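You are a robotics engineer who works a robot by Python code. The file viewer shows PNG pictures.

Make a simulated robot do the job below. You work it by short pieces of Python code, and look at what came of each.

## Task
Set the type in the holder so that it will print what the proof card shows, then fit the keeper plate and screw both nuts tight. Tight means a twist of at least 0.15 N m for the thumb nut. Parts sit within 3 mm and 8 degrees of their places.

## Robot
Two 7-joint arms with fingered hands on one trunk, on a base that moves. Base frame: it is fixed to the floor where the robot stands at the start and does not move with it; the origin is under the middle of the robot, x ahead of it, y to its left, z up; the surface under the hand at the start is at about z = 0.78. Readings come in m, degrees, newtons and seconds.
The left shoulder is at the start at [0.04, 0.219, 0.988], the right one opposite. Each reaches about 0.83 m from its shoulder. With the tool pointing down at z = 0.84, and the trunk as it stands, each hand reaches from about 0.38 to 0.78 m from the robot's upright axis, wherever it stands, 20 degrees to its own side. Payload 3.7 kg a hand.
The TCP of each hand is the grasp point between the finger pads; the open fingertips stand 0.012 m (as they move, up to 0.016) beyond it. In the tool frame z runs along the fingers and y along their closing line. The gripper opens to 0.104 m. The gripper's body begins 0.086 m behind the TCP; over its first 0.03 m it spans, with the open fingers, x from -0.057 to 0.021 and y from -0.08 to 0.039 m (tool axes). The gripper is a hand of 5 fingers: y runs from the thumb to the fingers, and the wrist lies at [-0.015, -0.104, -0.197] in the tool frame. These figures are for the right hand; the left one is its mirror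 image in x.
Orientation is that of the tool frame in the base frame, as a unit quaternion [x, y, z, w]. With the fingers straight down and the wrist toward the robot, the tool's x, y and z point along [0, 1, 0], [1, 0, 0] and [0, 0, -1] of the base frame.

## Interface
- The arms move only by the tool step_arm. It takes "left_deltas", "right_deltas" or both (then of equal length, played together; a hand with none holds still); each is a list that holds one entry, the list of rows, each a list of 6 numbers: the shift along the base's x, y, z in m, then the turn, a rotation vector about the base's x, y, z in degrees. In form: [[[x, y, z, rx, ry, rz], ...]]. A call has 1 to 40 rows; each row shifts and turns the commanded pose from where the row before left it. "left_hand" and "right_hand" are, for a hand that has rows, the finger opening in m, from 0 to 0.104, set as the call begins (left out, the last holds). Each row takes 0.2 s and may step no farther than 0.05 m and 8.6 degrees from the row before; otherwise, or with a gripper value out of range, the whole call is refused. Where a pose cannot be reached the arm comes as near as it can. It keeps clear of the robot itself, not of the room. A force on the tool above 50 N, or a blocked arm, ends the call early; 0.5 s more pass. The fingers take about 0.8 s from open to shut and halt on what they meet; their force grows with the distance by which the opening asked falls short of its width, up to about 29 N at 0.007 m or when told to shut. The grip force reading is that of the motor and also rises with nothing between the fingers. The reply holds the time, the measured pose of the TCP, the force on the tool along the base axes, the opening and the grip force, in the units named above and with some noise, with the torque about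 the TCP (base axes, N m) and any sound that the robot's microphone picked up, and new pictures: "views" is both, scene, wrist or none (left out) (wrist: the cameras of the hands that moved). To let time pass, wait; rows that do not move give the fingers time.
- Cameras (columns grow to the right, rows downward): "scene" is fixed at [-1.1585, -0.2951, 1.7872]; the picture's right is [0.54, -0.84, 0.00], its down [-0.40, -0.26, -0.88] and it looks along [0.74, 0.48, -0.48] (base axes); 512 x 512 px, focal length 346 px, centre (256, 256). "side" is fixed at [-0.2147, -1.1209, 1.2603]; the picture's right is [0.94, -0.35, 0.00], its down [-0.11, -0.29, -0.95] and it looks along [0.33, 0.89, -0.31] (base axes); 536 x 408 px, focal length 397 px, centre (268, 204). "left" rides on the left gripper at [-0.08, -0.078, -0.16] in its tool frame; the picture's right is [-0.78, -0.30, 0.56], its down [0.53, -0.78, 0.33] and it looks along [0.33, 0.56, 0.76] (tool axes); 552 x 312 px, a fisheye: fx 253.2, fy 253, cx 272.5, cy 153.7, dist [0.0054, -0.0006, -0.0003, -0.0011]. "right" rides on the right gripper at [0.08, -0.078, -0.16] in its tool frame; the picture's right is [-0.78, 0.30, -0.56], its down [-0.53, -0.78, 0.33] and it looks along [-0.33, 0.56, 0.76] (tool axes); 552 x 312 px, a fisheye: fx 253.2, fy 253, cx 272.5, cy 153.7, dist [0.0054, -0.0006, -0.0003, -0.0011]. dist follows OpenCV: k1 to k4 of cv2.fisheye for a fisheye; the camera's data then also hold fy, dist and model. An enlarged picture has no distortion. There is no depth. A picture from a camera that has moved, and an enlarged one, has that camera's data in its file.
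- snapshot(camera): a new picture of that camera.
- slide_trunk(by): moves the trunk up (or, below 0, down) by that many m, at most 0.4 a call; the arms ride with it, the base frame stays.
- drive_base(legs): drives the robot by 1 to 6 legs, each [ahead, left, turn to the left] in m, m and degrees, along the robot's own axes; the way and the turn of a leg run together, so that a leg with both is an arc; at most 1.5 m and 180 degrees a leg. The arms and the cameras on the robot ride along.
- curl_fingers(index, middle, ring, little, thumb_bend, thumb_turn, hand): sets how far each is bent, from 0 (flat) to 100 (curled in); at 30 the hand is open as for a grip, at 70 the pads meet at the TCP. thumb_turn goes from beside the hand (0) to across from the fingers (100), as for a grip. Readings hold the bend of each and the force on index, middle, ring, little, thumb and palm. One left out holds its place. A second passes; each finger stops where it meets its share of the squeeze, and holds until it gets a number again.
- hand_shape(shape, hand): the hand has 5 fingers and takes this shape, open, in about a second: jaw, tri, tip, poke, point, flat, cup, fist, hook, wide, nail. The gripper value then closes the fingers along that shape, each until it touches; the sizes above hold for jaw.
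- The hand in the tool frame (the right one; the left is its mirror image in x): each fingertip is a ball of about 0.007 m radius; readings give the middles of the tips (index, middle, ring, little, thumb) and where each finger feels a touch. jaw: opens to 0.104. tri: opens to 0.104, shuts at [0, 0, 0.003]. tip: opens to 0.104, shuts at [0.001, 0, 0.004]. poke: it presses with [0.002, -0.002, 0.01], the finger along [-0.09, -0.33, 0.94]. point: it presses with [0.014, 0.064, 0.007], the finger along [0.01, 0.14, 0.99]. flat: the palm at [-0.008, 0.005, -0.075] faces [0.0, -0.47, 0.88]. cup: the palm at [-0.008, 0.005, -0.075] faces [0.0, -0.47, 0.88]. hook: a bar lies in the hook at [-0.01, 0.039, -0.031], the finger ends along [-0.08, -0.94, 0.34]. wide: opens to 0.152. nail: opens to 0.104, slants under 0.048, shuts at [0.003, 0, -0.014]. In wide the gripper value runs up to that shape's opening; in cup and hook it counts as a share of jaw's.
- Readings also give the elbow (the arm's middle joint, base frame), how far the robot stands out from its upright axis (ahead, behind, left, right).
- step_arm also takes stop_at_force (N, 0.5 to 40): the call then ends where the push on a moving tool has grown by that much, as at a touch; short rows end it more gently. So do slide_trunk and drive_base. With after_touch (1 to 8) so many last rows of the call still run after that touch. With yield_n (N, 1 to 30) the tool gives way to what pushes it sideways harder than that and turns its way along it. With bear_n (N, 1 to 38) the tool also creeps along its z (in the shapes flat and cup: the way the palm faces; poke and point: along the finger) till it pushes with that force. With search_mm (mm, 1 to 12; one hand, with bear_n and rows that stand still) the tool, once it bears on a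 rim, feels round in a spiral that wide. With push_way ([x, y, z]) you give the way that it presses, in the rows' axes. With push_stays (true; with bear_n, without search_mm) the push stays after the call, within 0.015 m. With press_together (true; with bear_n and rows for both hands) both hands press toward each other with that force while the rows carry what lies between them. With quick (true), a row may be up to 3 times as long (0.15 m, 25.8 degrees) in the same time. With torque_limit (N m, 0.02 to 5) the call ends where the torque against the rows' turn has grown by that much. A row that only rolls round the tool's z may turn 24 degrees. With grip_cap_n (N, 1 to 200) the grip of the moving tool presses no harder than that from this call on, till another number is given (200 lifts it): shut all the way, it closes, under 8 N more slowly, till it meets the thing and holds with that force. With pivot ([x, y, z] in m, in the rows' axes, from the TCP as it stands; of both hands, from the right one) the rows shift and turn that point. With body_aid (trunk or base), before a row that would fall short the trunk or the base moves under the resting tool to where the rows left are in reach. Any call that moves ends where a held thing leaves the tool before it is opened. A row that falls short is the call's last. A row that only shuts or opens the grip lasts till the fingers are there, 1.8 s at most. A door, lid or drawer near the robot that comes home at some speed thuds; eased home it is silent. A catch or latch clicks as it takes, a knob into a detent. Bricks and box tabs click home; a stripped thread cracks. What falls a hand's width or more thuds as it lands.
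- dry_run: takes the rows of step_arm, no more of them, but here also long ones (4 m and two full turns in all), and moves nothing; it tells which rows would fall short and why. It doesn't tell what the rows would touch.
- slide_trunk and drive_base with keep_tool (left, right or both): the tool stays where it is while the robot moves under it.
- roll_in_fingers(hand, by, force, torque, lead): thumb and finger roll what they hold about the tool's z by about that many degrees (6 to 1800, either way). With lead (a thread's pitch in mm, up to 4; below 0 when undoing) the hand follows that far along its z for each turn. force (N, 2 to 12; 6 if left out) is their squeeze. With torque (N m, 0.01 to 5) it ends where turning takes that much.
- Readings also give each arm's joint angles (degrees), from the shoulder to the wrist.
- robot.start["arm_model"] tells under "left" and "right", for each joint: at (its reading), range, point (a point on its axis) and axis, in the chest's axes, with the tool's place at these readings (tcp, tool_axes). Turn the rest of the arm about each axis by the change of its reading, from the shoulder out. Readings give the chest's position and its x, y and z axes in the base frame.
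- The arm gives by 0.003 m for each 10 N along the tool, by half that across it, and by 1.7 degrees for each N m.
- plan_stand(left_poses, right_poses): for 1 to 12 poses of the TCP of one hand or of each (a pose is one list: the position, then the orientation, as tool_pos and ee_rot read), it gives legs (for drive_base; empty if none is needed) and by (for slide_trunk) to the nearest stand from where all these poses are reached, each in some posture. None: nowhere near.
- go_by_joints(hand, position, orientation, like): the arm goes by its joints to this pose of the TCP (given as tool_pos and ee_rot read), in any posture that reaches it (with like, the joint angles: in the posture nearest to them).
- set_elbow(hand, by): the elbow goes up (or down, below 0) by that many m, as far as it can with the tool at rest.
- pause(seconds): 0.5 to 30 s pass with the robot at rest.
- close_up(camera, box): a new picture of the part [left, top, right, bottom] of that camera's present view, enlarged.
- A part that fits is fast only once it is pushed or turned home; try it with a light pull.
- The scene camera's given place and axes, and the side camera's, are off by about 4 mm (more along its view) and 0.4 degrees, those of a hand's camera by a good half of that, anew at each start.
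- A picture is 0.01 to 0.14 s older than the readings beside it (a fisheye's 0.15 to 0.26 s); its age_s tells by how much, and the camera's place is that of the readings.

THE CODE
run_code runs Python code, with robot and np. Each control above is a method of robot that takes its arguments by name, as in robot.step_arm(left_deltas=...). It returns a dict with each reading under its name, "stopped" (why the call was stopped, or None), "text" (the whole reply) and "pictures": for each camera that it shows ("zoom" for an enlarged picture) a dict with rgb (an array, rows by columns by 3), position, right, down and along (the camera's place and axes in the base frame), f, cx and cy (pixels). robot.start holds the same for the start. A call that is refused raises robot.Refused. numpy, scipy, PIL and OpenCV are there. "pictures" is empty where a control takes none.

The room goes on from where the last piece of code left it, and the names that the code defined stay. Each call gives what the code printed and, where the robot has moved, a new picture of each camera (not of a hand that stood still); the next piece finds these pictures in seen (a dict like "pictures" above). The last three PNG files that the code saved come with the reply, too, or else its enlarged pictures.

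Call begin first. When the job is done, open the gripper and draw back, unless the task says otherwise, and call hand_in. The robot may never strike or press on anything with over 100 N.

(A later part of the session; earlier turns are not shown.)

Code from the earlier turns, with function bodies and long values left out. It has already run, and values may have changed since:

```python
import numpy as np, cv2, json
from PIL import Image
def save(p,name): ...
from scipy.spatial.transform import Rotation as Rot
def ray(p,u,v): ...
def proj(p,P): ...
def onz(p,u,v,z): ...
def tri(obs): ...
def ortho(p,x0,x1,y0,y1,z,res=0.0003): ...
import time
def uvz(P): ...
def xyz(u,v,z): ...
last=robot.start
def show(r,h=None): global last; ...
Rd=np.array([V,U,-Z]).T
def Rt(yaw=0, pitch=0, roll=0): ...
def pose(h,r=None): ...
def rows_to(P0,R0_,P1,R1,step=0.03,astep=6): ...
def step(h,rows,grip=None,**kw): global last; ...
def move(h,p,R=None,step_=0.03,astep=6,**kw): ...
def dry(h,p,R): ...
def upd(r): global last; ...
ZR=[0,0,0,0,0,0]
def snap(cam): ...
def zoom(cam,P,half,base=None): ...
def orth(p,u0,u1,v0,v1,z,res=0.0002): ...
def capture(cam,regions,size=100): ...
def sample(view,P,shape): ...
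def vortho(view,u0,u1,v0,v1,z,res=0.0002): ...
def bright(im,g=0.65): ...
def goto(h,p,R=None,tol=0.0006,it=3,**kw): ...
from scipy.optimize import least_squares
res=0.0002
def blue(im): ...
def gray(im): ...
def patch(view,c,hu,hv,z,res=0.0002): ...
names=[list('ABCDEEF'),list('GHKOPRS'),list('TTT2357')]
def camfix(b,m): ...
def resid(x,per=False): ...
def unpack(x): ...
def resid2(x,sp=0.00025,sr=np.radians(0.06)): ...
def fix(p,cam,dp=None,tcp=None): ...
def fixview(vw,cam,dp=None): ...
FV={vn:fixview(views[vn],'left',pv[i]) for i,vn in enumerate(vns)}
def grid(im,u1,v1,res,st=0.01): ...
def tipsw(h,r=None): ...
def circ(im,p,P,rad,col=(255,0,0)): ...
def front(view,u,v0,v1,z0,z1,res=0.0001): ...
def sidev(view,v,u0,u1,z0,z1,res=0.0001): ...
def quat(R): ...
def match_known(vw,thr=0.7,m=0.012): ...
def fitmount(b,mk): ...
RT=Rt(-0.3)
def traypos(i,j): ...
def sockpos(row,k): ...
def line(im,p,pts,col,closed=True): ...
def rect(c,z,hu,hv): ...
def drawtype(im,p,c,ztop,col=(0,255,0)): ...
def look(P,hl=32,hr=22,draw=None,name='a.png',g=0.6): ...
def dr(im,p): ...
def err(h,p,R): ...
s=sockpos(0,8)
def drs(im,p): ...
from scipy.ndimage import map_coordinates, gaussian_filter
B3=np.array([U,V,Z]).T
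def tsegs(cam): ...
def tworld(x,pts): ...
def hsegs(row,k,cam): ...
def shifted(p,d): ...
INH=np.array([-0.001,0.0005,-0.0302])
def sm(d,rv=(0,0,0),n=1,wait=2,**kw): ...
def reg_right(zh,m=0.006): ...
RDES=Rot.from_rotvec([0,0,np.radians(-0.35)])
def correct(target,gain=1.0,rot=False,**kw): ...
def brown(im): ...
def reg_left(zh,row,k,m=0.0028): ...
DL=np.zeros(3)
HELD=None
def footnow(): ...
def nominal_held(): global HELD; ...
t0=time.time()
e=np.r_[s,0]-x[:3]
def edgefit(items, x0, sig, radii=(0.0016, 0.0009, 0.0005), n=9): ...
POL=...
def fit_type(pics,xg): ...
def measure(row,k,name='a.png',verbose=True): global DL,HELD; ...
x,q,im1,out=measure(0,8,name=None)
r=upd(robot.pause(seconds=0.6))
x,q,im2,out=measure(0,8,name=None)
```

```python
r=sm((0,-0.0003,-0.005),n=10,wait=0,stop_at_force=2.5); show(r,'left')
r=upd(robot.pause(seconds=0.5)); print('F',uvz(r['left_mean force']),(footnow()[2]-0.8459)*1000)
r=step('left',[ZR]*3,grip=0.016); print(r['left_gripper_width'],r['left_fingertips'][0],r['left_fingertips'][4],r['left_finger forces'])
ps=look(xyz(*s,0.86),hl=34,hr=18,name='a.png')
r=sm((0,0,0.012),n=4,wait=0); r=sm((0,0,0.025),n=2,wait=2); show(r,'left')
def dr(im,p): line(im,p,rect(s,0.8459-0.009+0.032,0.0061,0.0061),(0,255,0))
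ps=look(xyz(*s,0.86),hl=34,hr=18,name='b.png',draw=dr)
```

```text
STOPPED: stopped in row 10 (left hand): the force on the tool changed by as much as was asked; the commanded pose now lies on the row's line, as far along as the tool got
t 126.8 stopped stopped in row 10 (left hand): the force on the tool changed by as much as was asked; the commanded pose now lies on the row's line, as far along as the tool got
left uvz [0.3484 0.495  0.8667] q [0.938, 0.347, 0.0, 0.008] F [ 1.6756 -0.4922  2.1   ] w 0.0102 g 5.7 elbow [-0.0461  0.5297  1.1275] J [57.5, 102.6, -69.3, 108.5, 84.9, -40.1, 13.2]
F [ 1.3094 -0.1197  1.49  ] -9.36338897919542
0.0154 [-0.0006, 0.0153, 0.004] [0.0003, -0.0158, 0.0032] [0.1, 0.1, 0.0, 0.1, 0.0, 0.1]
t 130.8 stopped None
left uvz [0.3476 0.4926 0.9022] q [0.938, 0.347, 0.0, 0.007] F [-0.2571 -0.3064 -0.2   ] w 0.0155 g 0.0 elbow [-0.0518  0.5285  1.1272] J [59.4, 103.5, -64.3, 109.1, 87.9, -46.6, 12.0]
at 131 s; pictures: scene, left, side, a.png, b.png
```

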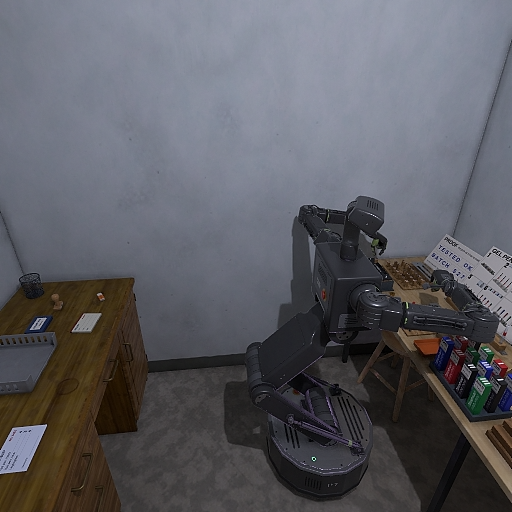

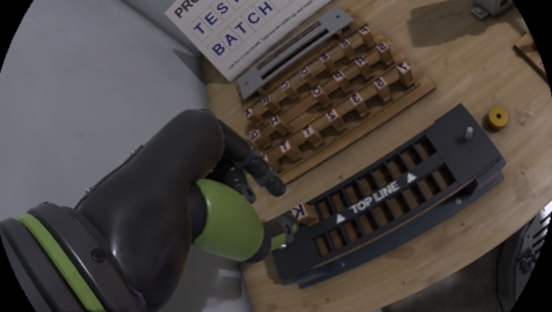

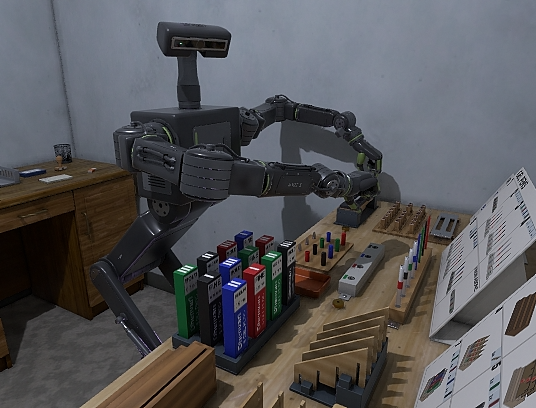

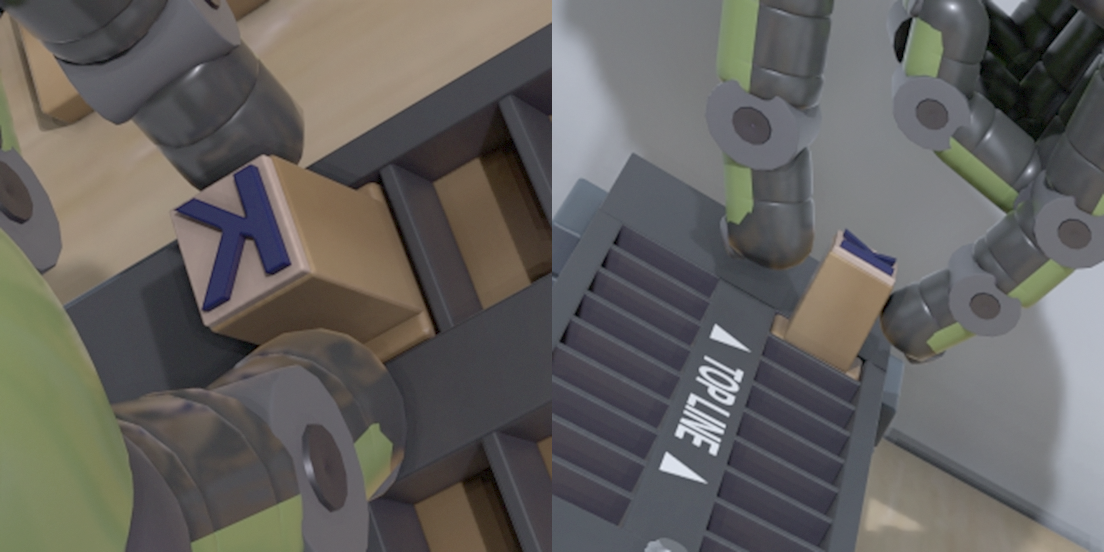

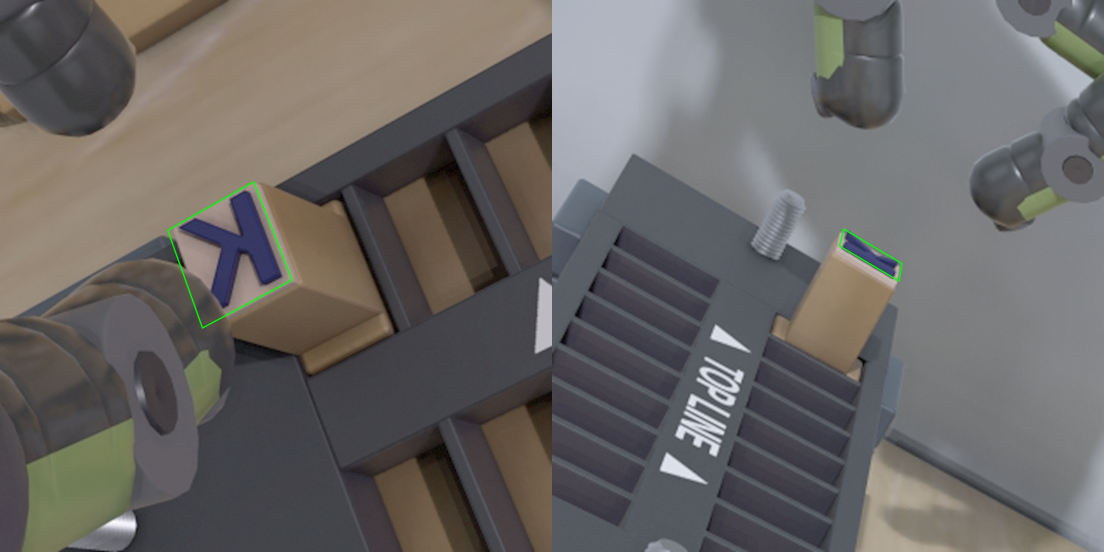

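```python
class Halt(Exception): pass
def tray_offset(i,j):
    c=np.r_[traypos(i,j),0.8206]; b=fix(snap('left'),'left'); z=fix(zoom('left',xyz(*c),30,b),'left')
    jj=1 if (i,j)==(2,0) else j; cr=np.r_[traypos(i,jj),0.8206]
    T=blue(patch(FV['C'],cr,0.0058,0.0058,cr[2])); m=0.005
    I=blue(patch(dict(base=z,tiles=[]),c,0.0058+m,0.0058+m,c[2]))
    M=cv2.matchTemplate(I,T,cv2.TM_CCOEFF_NORMED); _,mx,_,(x_,y_)=cv2.minMaxLoc(M)
    return np.array([m-y_*res,m-x_*res]),mx,z
def pick(i,j):
    c=traypos(i,j); p=uvz(pose('left')[0])
    if p[2]<0.90: move('left',(p[0],p[1],0.905),None)
    move('left',(c[0]+0.0008,c[1]+0.0006,0.90),RT,grip=0.023)
    r=move('left',(c[0]+0.0008,c[1]+0.0006,0.836),RT,step_=0.02); upd(robot.pause(seconds=0.5))
    d,mx,z=tray_offset(i,j)
    if mx<0.75: save(z,'halt.png'); raise Halt('letter not matched %s %s'%(d,mx))
    p=uvz(pose('left')[0]); tgt=np.r_[c+d*0.8+[0.0008,0.0004],0.8188]; e=tgt-p
    r=sm((e[0]*0.8,e[1]*0.8,e[2]),n=4,wait=2,stop_at_force=4)
    if r['stopped']: raise Halt('touch on descent')
    for it in range(4):
        upd(robot.pause(seconds=0.5)); d,mx,z=tray_offset(i,j); p=uvz(pose('left')[0])
        if mx<0.7: save(z,'halt.png'); raise Halt('letter not matched low %s %s'%(d,mx))
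        e=np.r_[c+d*0.8+[0.0008,0.0004],0.8188]-p
        if abs(e[0])<0.0013 and abs(e[1])<0.001 and abs(e[2])<0.0011: break
        sm(e*0.6)
    r=step('left',[ZR]*3,grip=0.0,grip_cap_n=6); r=upd(robot.pause(seconds=0.5))
    print('pick',names[i][j],'it',it,'e',np.round(e*1000,1),'d',np.round(d*1000,1),'match',round(mx,2),'w',r['left_gripper_width'],'ff',r['left_finger forces'])
    if not(0.007<r['left_gripper_width']<0.015): raise Halt('bad grip')
    r=step('left',[[0,0,0.004,0,0,0]]*2+[[0,0,0.01,0,0,0]]*2+[[0,0,0.023,0,0,0]]*3)
    if r['stopped'] or r['left_gripper_width']<0.006: raise Halt('lost')
    nominal_held()
def hover(row,k):
    global DL
    s=sockpos(row,k); DL=np.zeros(3)
    move('left',(s[0]+0.001,s[1]-0.003,0.915),RT,step_=0.025); upd(robot.pause(seconds=0.5))
    p=uvz(pose('left')[0]); e=np.array([s[0]+0.001,s[1]-0.0025,0.887])-p
    r=sm((e[0]*0.7,e[1]*0.7,e[2]),n=7,wait=1,stop_at_force=2.5); upd(robot.pause(seconds=0.5))
    if r['stopped']: raise Halt('touch on way down')
def insert(row,k,ims):
    s=sockpos(row,k); ZT=0.8459
    x,q,im,_=measure(row,k,name=None); ims.append(im)
    if q<0.6: raise Halt('poor fit')
    correct(np.r_[s,ZT+0.003],rot=True,stop_at_force=2.5); upd(robot.pause(seconds=0.5))
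    for attempt in range(8):
        for it in range(5):
            x,q,im,_=measure(row,k,name=None); e=np.r_[s,ZT+0.002]-x[:3]
            if q<0.55: ims.append(im); raise Halt('poor fit')
            rotbad=np.abs(np.degrees(x[3:])-[0,0,-0.35]).max()>2
            if np.abs(e[:2]).max()<0.0011 and not rotbad and e[2]>-0.003: break
            correct(np.r_[s,ZT+0.002],gain=0.7,rot=rotbad,stop_at_force=2.5); upd(robot.pause(seconds=0.5))
        h=x[2]-ZT; dz=h+0.004
        sm((e[0]*0.6,e[1]*0.6,-h*0.5),n=2,wait=0)
        r=sm((0,0,-(dz-h*0.5)),n=int(dz/0.0006)+1,wait=0,stop_at_force=2.5); r=upd(robot.pause(seconds=0.5))
        depth=footnow()[2]-ZT
        if depth>-0.0025:
            x,q,im,_=measure(row,k,name=None); ims.append(im); e=np.r_[s,0]-x[:3]
            if np.abs(e[:2]).max()<0.0008 or x[2]-ZT<-0.0007:
                r=sm((e[0],e[1],-0.004),n=8,wait=0,stop_at_force=3); r=upd(robot.pause(seconds=0.5)); depth=footnow()[2]-ZT
        print(' attempt',attempt,'depth',round(depth*1000,1),'F',np.round(uvz(r['left_mean force']),1))
        if depth<-0.0028: break
        correct(np.r_[s,ZT+0.0025],gain=0.9); upd(robot.pause(seconds=0.5))
    else: raise Halt('no entry')
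    for it in range(3):
        r=sm((0,0,-(0.0105+depth)),n=max(2,int((0.0105+depth)/0.0006)),wait=0,stop_at_force=2.5); r=upd(robot.pause(seconds=0.5)); depth=footnow()[2]-ZT
        if depth<-0.0078: break
    x,q,im,_=measure(row,k,name=None); ims.append(im)
    print(' seated',round(depth*1000,1),'F',np.round(uvz(r['left_mean force']),1))
    if x[2]-ZT>-0.007: raise Halt('not seated')
def release(row,k,ims):
    s=sockpos(row,k)
    r=step('left',[ZR]*3,grip=0.016); print(' open',r['left_gripper_width'],r['left_finger forces'])
    r=sm((-0.0005,0,0.012),n=4,wait=0); r=sm((0,0,0.028),n=2,wait=2); upd(robot.pause(seconds=0.5))
    look(xyz(*s,0.86),hl=40,hr=20,name='t.png',draw=lambda im,p:line(im,p,rect(s,0.8689,0.0061,0.0061),(0,255,0)))
    ims.append(np.array(Image.open('t.png')))
def sheet(ims,name='a.png',sc=0.6):
    ims=[cv2.resize(i,None,fx=sc,fy=sc,interpolation=cv2.INTER_AREA) for i in ims]
    if len(ims)%2: ims.append(np.zeros_like(ims[0]))
    Image.fromarray(np.vstack([np.hstack(ims[i:i+2]) for i in range(0,len(ims),2)])).save(name)
def step(h,rows,grip=None,**kw):
    global last
    a={h+'_deltas':[rows]}
    if grip is not None: a[h+'_hand']=float(grip)
    r=robot.step_arm(**a,**kw); last={**last,**r}
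    if r['stopped']: print('  [stop]',r['stopped'][:50] if 'as was asked' in r['stopped'] else r['stopped'])
    return r
def settype(i,j,row,k,ims):
    pick(i,j); hover(row,k); insert(row,k,ims); release(row,k,ims)
ims=[]
try: settype(1,3,0,7,ims)
except Halt as ex: print('HALT',ex)
if ims: sheet(ims)
```

```text
pick O it 3 e [ 0.3 -0.5  0.6] d [0.4 0. ] match 0.93 w 0.0084 ff [6.0, 0.1, 0.0, 0.1, 5.9, 0.0]
dL [-0.5  0.7  0. ] 0.91 dR [-0.2  0.  -0.1] 1.0 | foot [-0.36 -2.95  9.52] rot [-0.5  2.6 -0.5] q 0.91
dL [ 0.6 -1.   0. ] 0.8 dR [-0.4  0.  -0.1] 1.0 | foot [ 1.35 -0.34  2.85] rot [-0.3 -1.3  0.7] q 0.88
dL [0.1 0.7 0. ] 0.9 dR [-0.4  0.   0. ] 1.0 | foot [ 0.18 -0.22  2.24] rot [-0.2 -1.   0.3] q 0.9
 attempt 0 depth -3.7 F [ 0.2 -0.   0. ]
  [stop] stopped in row 11 (left hand): the force on the to
dL [0.7 0.2 0. ] 0.91 dR [-0.2  0.   0. ] 1.0 | foot [ 0.64  0.75 -9.65] rot [ 0.3 -3.3 -2.7] q 0.7
 seated -9.6 F [ 0.5 -0.3  1.8]
 open 0.0137 [0.0, 0.0, 0.0, 0.0, 0.0, 0.0]
at 163 s; pictures: scene, left, side, t.png, a.png
```

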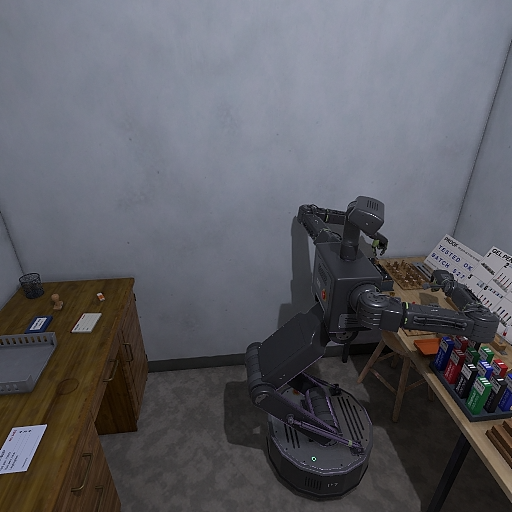

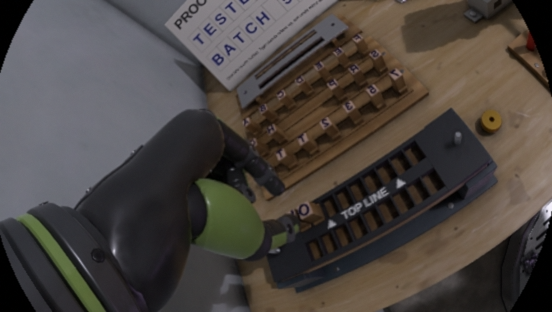

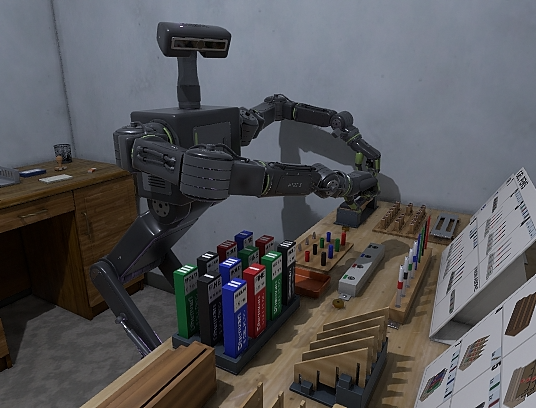

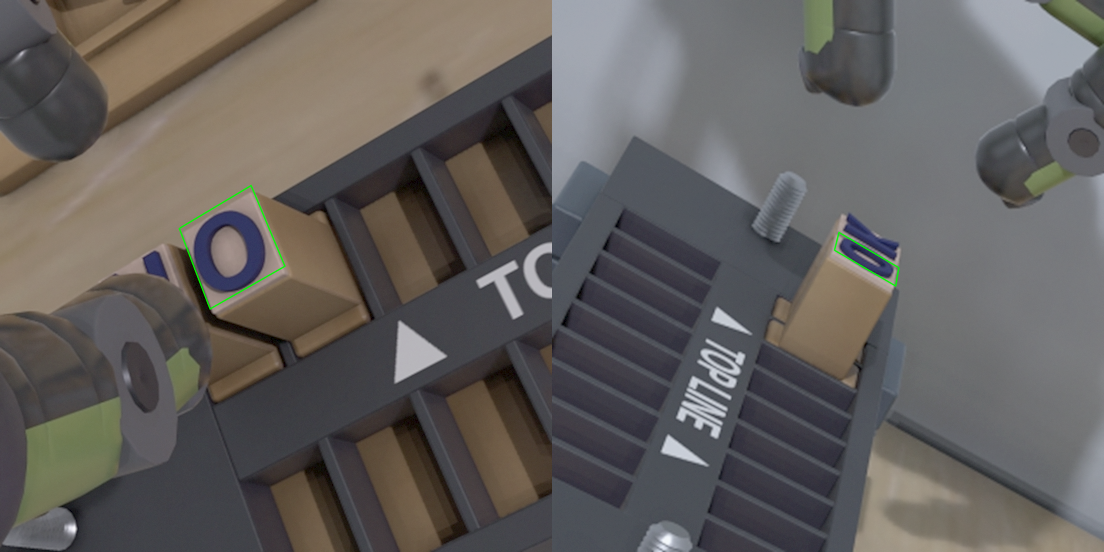

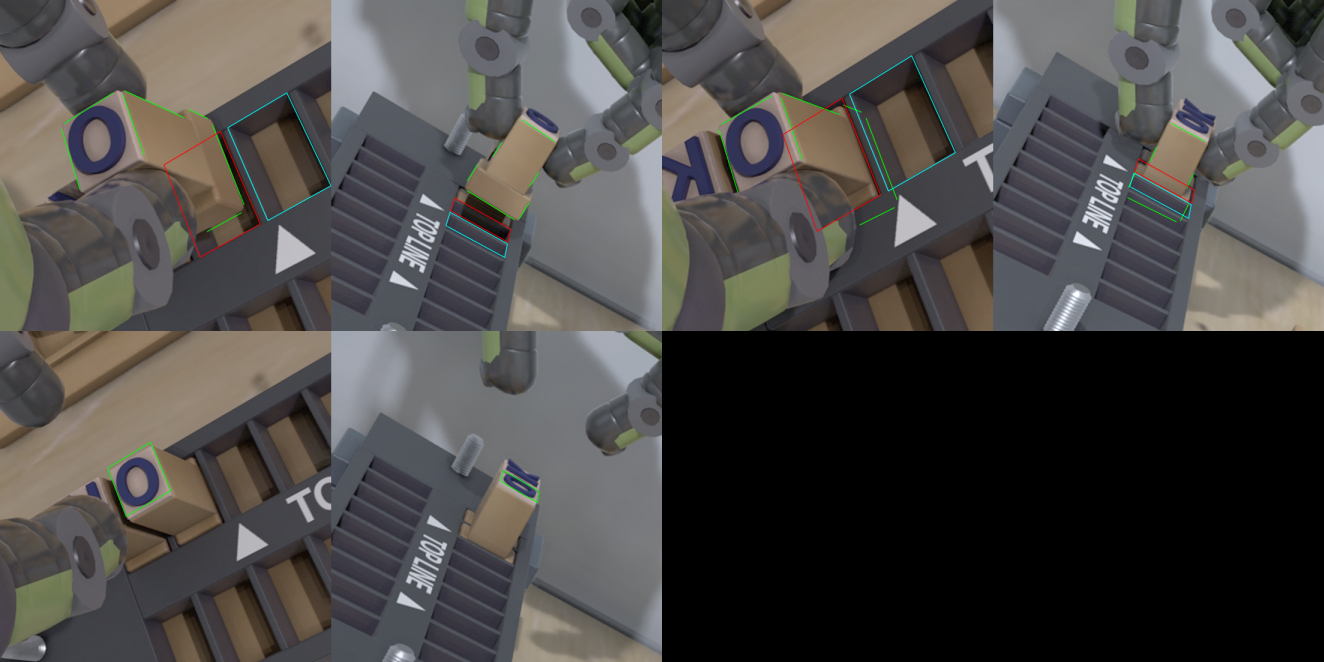

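```python
ims=[]
try:
    settype(0,3,0,5,ims); settype(0,4,0,4,ims)
except Halt as ex: print('HALT',ex)
if ims: sheet(ims)
```

```text
pick D it 3 e [1.7 0.2 1.7] d [0.2 0.2] match 0.89 w 0.0059 ff [6.1, 0.0, 0.0, 0.1, 5.9, 0.0]
HALT bad grip
at 175 s; pictures: scene, left, side, 446_zoom.png, 450_zoom.png, 454_zoom.png
```

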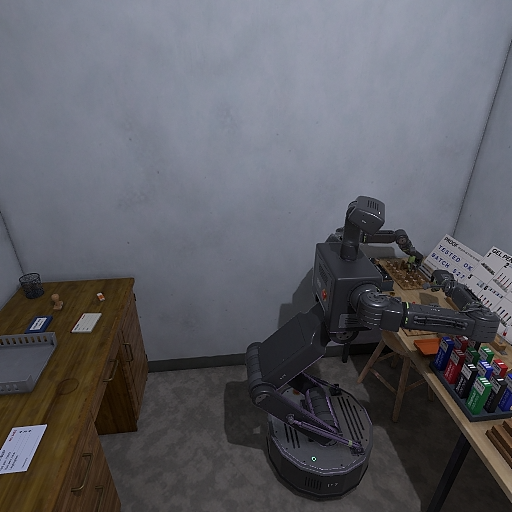

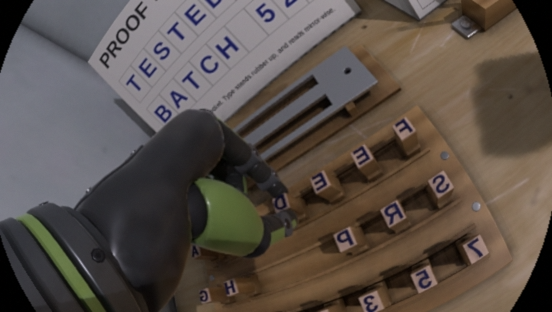

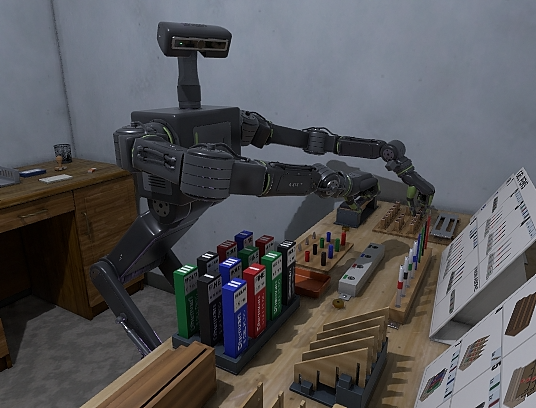

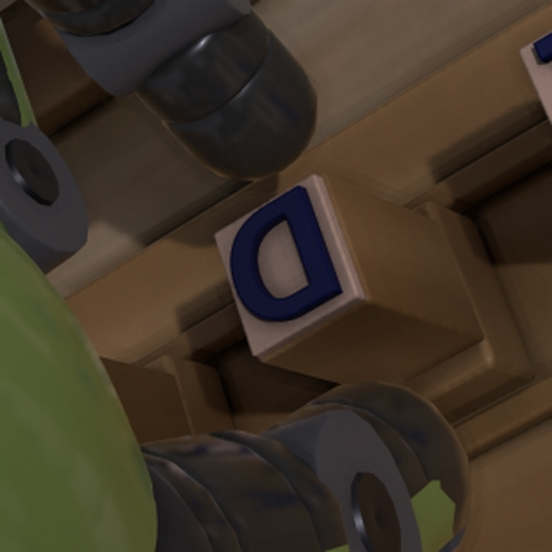

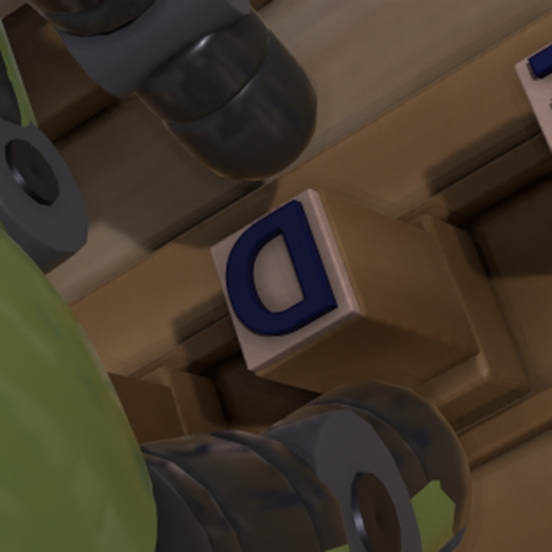

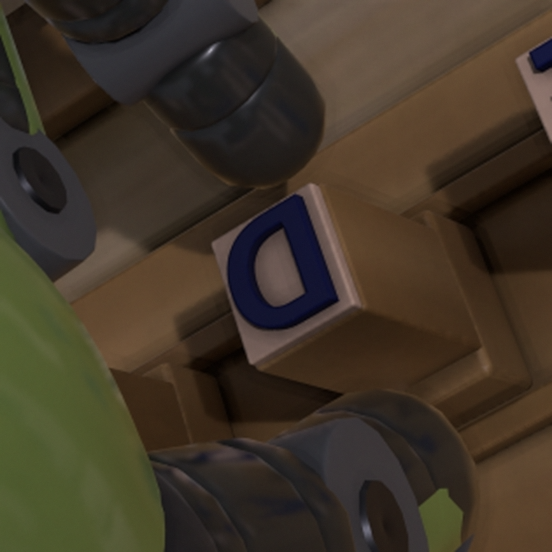

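```python
c=traypos(0,3); print(last['left_fingertips'],last['left_touch'],uvz(pose('left')[0]),c)
ps=look(xyz(*c,0.812),draw=lambda im,p:drawtype(im,p,c,0.819))
```

```text
[[-0.0008, 0.0108, 0.0051], [0.0081, -0.0016, -0.0591], [0.0247, -0.004, -0.0653], [0.0376, -0.0046, -0.0702], [-0.0002, -0.0136, 0.0027]] [[0.0002, 0.0054, 0.0037], None, None, None, [0.0005, -0.0077, 0.0027]] [0.5388 0.4352 0.8205] [0.5374 0.4341]
at 175 s; pictures: a.png
```

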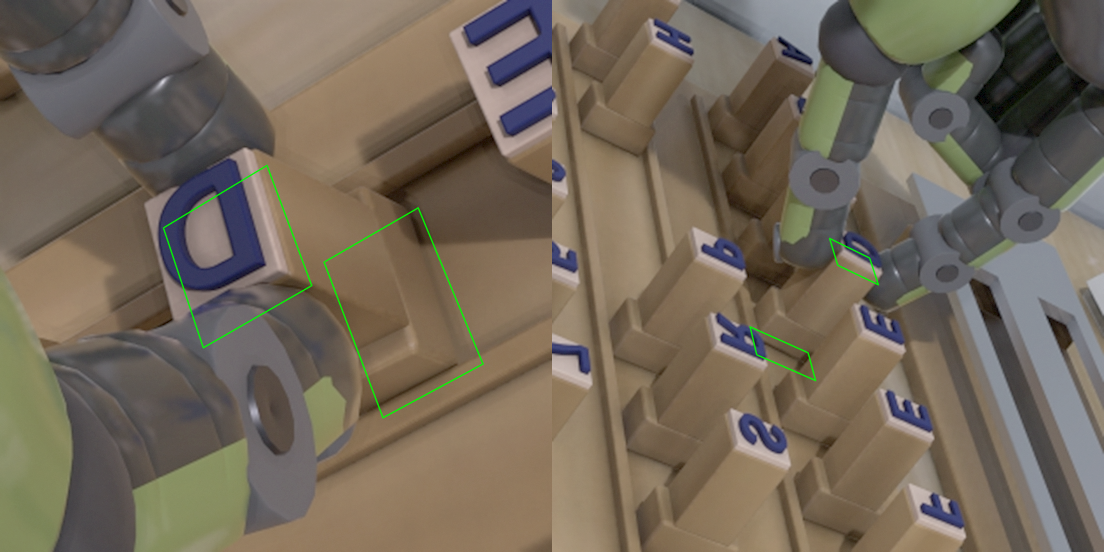

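```python
def gripspan(h='left'):
    t=last.get(h+'_touch'); ff=last[h+'_finger forces']
    if not t or t[0] is None or t[4] is None or ff[0]<2 or ff[4]<2: return 0
    return float(np.linalg.norm(np.array(t[0])-np.array(t[4])))
def lift_type():
    r=step('left',[[0,0,0.004,0,0,0]]*2+[[0,0,0.01,0,0,0]]*2+[[0,0,0.023,0,0,0]]*3)
    if r['stopped'] or gripspan()<0.009: raise Halt('lost')
    nominal_held()
def pick(i,j):
    c=traypos(i,j); p=uvz(pose('left')[0])
    if p[2]<0.90: move('left',(p[0],p[1],0.905),None)
    move('left',(c[0]+0.0008,c[1]+0.0006,0.90),RT,grip=0.023)
    r=move('left',(c[0]+0.0008,c[1]+0.0006,0.836),RT,step_=0.02); upd(robot.pause(seconds=0.5))
    d,mx,z=tray_offset(i,j)
    if mx<0.75: save(z,'halt.png'); raise Halt('letter not matched %s %s'%(d,mx))
    p=uvz(pose('left')[0]); tgt=np.r_[c+d*0.8+[0.0008,0.0004],0.8188]; e=tgt-p
    r=sm((e[0]*0.6,e[1]*0.6,e[2]),n=4,wait=2,stop_at_force=4)
    if r['stopped']: raise Halt('touch on descent')
    for it in range(7):
        upd(robot.pause(seconds=0.5)); d,mx,z=tray_offset(i,j); p=uvz(pose('left')[0])
        if mx<0.7: save(z,'halt.png'); raise Halt('letter not matched low %s %s'%(d,mx))
        e=np.r_[c+d*0.8+[0.0008,0.0004],0.8188]-p
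        if (abs(e[0])<0.0016 and abs(e[1])<0.0012 and abs(e[2])<0.0013) or it==6: break
        sm(e*0.45)
    r=step('left',[ZR]*3,grip=0.0,grip_cap_n=6); r=upd(robot.pause(seconds=0.5))
    print('pick',names[i][j],'it',it,'e',np.round(e*1000,1),'d',np.round(d*1000,1),'match',round(mx,2),'span',round(gripspan(),4),'ff',r['left_finger forces'])
    if not(0.0105<gripspan()<0.016): raise Halt('bad grip')
    lift_type()
ims=[]
try:
    lift_type(); hover(0,5); insert(0,5,ims); release(0,5,ims); settype(0,4,0,4,ims)
except Halt as ex: print('HALT',ex)
if ims: sheet(ims)
```

```text
dL [-1.1 -0.8  0. ] 0.88 dR [-1.1  0.   2.3] 1.0 | foot [-1.31 -3.09  9.09] rot [-0.1  3.3 -2.6] q 0.86
dL [-0.5 -0.1  0. ] 0.77 dR [-0.8  0.  -0.2] 1.0 | foot [ 1.25 -0.13  2.98] rot [ 0.2 -2.7  3.3] q 0.88
dL [ 0.7 -0.3  0. ] 0.87 dR [-0.8  0.  -0.2] 1.0 | foot [-0.95 -0.49  2.44] rot [-0.2 -1.2 -4.6] q 0.59
dL [ 0.8 -0.8  0. ] 0.88 dR [-0.6  0.  -0.3] 1.0 | foot [0.99 0.48 1.59] rot [-0.2  1.8  1.7] q 0.9
dL [ 1.2 -0.6  0. ] 0.88 dR [-0.8  0.  -0.2] 1.0 | foot [ 0.09 -0.1   2.1 ] rot [ 0.3  0.1 -0.6] q 0.89
 attempt 0 depth -4.5 F [ 0.2 -0.2  0.1]
dL [0.4 0.7 0. ] 0.9 dR [-0.8  0.  -0.3] 1.0 | foot [ 0.55 -2.22 -7.5 ] rot [-1.5 -1.7 -0.4] q 0.7
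 seated -10.1 F [-0.5  0.2  1. ]
 open 0.016 [0.1, 0.1, 0.0, 0.0, 0.0, 0.0]
pick E it 0 e [1.2 0.7 0.1] d [0.  1.4] match 0.91 span 0.0123 ff [6.1, 0.0, 0.1, 0.1, 6.1, 0.0]
dL [1.5 0.3 0. ] 0.79 dR [-0.6  0.  -0.3] 1.0 | foot [ 0.51 -4.55 11.26] rot [-1.   1.4 -1.3] q 0.79
dL [-0.5  0.9  0. ] 0.87 dR [-0.6  0.  -0.2] 1.0 | foot [-0.11 -0.58  1.9 ] rot [0.7 0.1 4.2] q 0.86
dL [0.9 0.3 0. ] 0.86 dR [-0.6  0.  -0.2] 1.0 | foot [-0.17  1.16  3.21] rot [ 0.1  1.2 -1.1] q 0.91
dL [ 0.6 -0.3  0. ] 0.88 dR [-0.6  0.  -0.3] 1.0 | foot [0.89 0.05 1.42] rot [-0.  -0.4 -4.7] q 0.95
dL [ 0.3 -0.2  0. ] 0.89 dR [-0.6  0.  -0.3] 1.0 | foot [-0.36  0.4   1.01] rot [-0.1  0.3 -1.2] q 0.93
 attempt 0 depth -2.9 F [ 0.2  0.3 -0.4]
dL [-0.1 -0.4  0. ] 0.89 dR [-0.7  0.  -0.2] 0.8 | foot [ -1.33  -0.29 -10.38] rot [-1.4  3.   1.7] q 0.63
 seated -10.0 F [ 0.  -0.2 -0.1]
 open 0.0138 [0.0, 0.0, 0.0, 0.1, 0.0, 0.0]
at 229 s; pictures: scene, left, side, t.png, a.png
```

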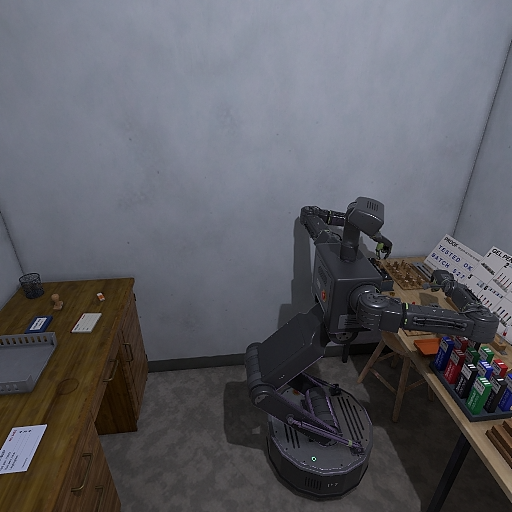

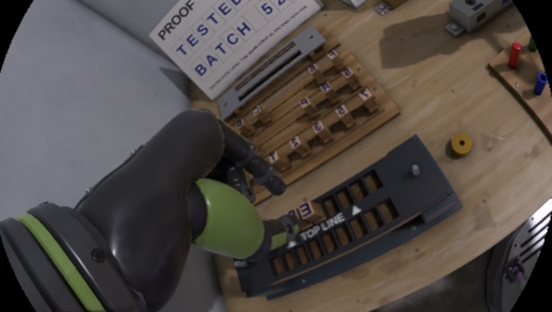

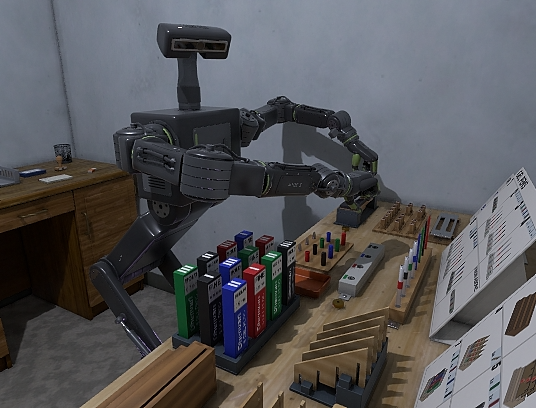

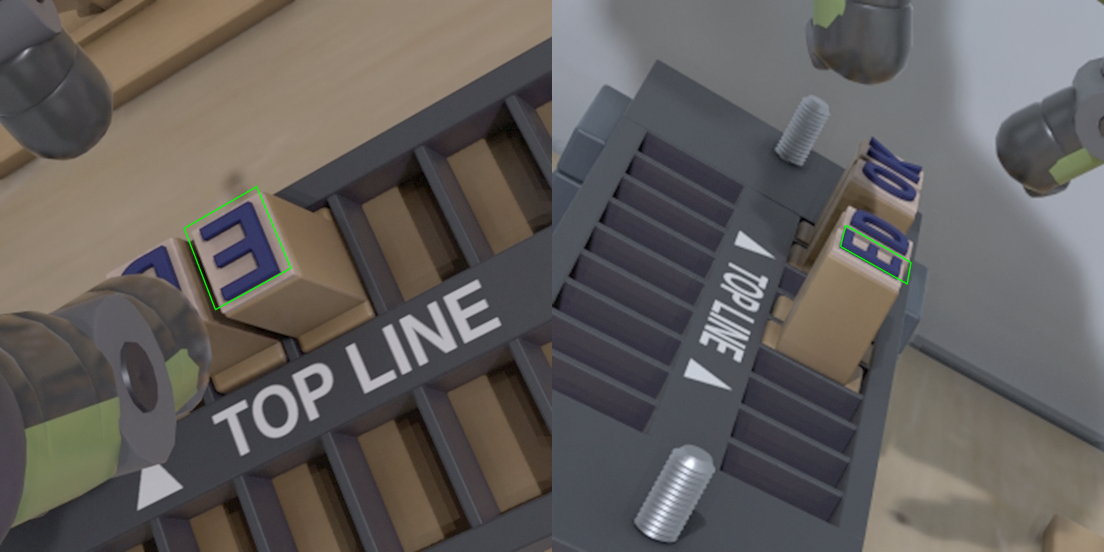

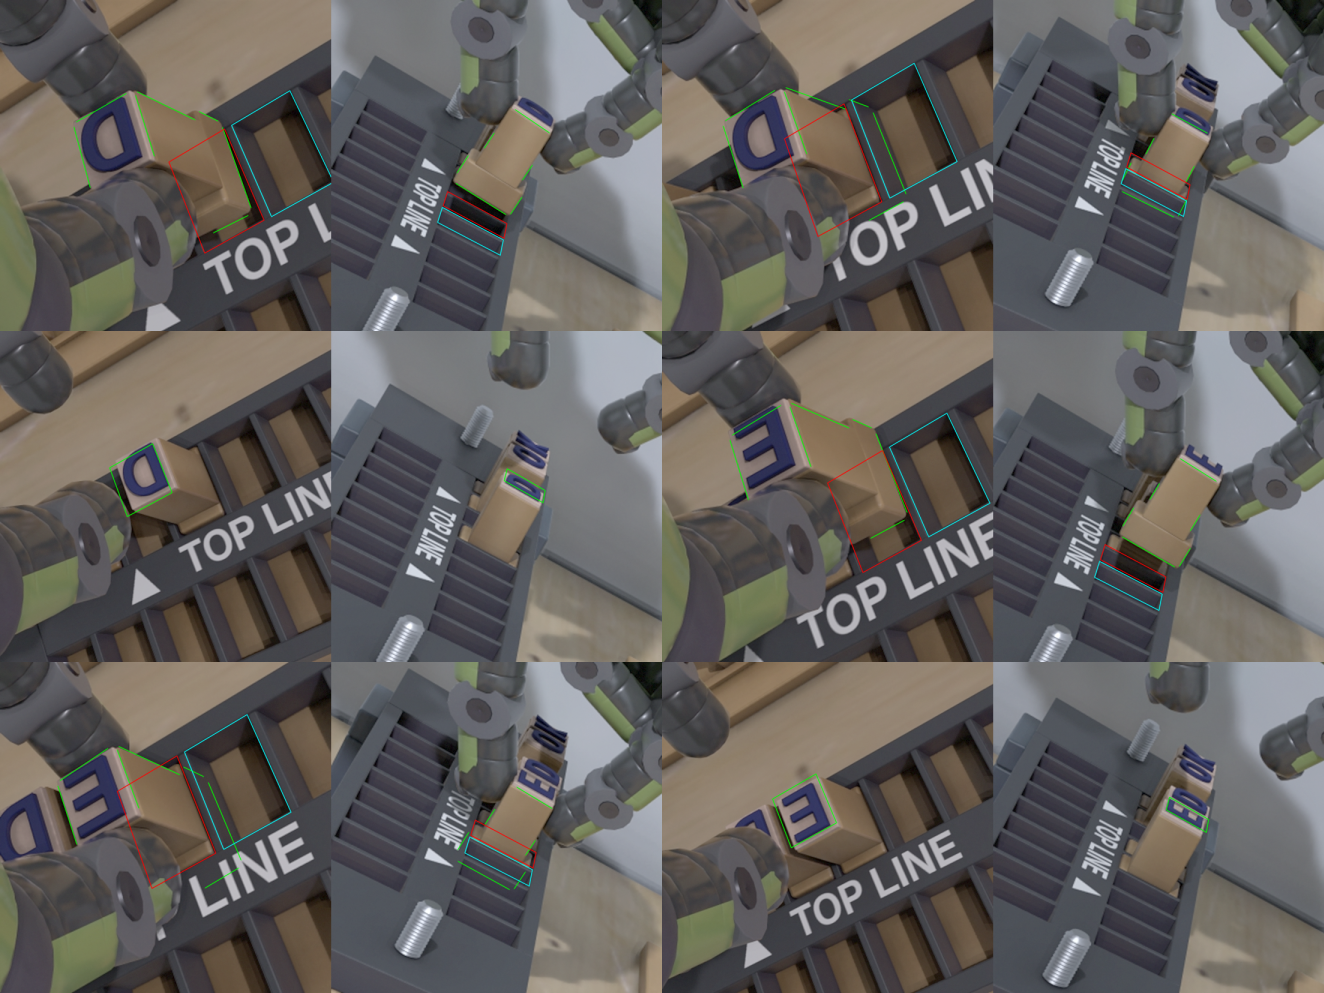

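```python
def correct(target,gain=1.0,rot=False,**kw):
    x=footnow(); p=uvz(pose('left')[0]); d=(np.array(target)-x[:3])*gain; rv=np.zeros(3)
    if rot:
        dR=Rot.from_rotvec((RDES*Rot.from_rotvec(x[3:]).inv()).as_rotvec()*[0.7,0.6,0.5]); rv=np.degrees(dR.as_rotvec()); d=d+dR.apply(p-x[:3])-(p-x[:3])
    n=int(max(1,np.ceil(np.linalg.norm(d)/0.004),np.ceil(np.linalg.norm(rv)/3)))
    return sm(d,rv,n=n,**kw)
ims=[]
try:
    settype(2,1,0,3,ims); settype(1,6,0,2,ims)
except Halt as ex: print('HALT',ex)
if ims: sheet(ims)
```

```text
pick T it 3 e [ 0.1  0.2 -1.1] d [1.4 0. ] match 0.94 span 0.0135 ff [4.5, 0.0, 0.0, 0.0, 4.6, 0.0]
dL [2.2 1.1 0. ] 0.85 dR [-0.6  0.  -0.2] 1.0 | foot [-0.37 -3.12 12.54] rot [0.1 4.7 0. ] q 0.91
dL [-0.1 -0.7  0. ] 0.86 dR [-0.8  0.  -0.2] 1.0 | foot [-0.11 -0.31  1.8 ] rot [-0.7  0.6  2.6] q 0.84
dL [ 1.1 -0.6  0. ] 0.84 dR [-0.8  0.  -0.2] 1.0 | foot [-0.56  1.09  2.39] rot [ 0.4  1.9 -2.7] q 0.88
dL [-0.6 -0.3  0. ] 0.89 dR [-0.8  0.  -0.2] 1.0 | foot [-0.32  0.01  1.73] rot [ 0.3  0.6 -0.4] q 0.96
 attempt 0 depth -4.3 F [ 0.1  0.1 -0.2]
dL [1.  1.4 0. ] 0.76 dR [-0.8  0.  -0.3] 0.6 | foot [ 0.74 -2.54 -8.47] rot [ 2.3 -3.7  5.8] q 0.56
 seated -10.8 F [0.4 0.2 0.1]
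 open 0.0156 [0.1, 0.0, 0.0, 0.0, 0.1, 0.0]
pick S it 2 e [ 0.1  1.1 -0.7] d [1.2 1.6] match 0.87 span 0.0133 ff [5.3, 0.1, 0.0, 0.0, 5.3, 0.1]
dL [0.6 0.7 0. ] 0.9 dR [-0.8  0.  -0.2] 1.0 | foot [-0.41  0.45 11.45] rot [0.6 2.4 0.1] q 0.97
dL [0.8 0.9 0. ] 0.9 dR [-0.8  0.  -0.2] 0.8 | foot [-0.65 -1.37  2.82] rot [-0.2  2.  -0.3] q 0.9
dL [ 1.  -0.2  0. ] 0.85 dR [-0.8  0.  -0.2] 0.8 | foot [ 0.56 -0.03  1.44] rot [-0.2  0.7 -0.3] q 0.91
  [stop] stopped in row 9 (left hand): the force on the too
dL [-0.2  0.6  0. ] 0.88 dR [-0.8  0.  -0.2] 0.6 | foot [-0.02  0.09 -1.03] rot [-1.2  0.3 -1.7] q 0.94
 attempt 0 depth -5.4 F [ 0.3  0.4 -0. ]
dL [0.4 0.7 0. ] 0.88 dR [-0.8  0.  -0.3] 0.2 | foot [ 0.74  1.53 -9.54] rot [ 2.1 -0.3 -0.7] q 0.79
 seated -8.4 F [-0.9  0.1  0.4]
 open 0.0149 [0.1, 0.0, 0.0, 0.0, 0.1, 0.0]
at 295 s; pictures: scene, left, side, t.png, a.png
```

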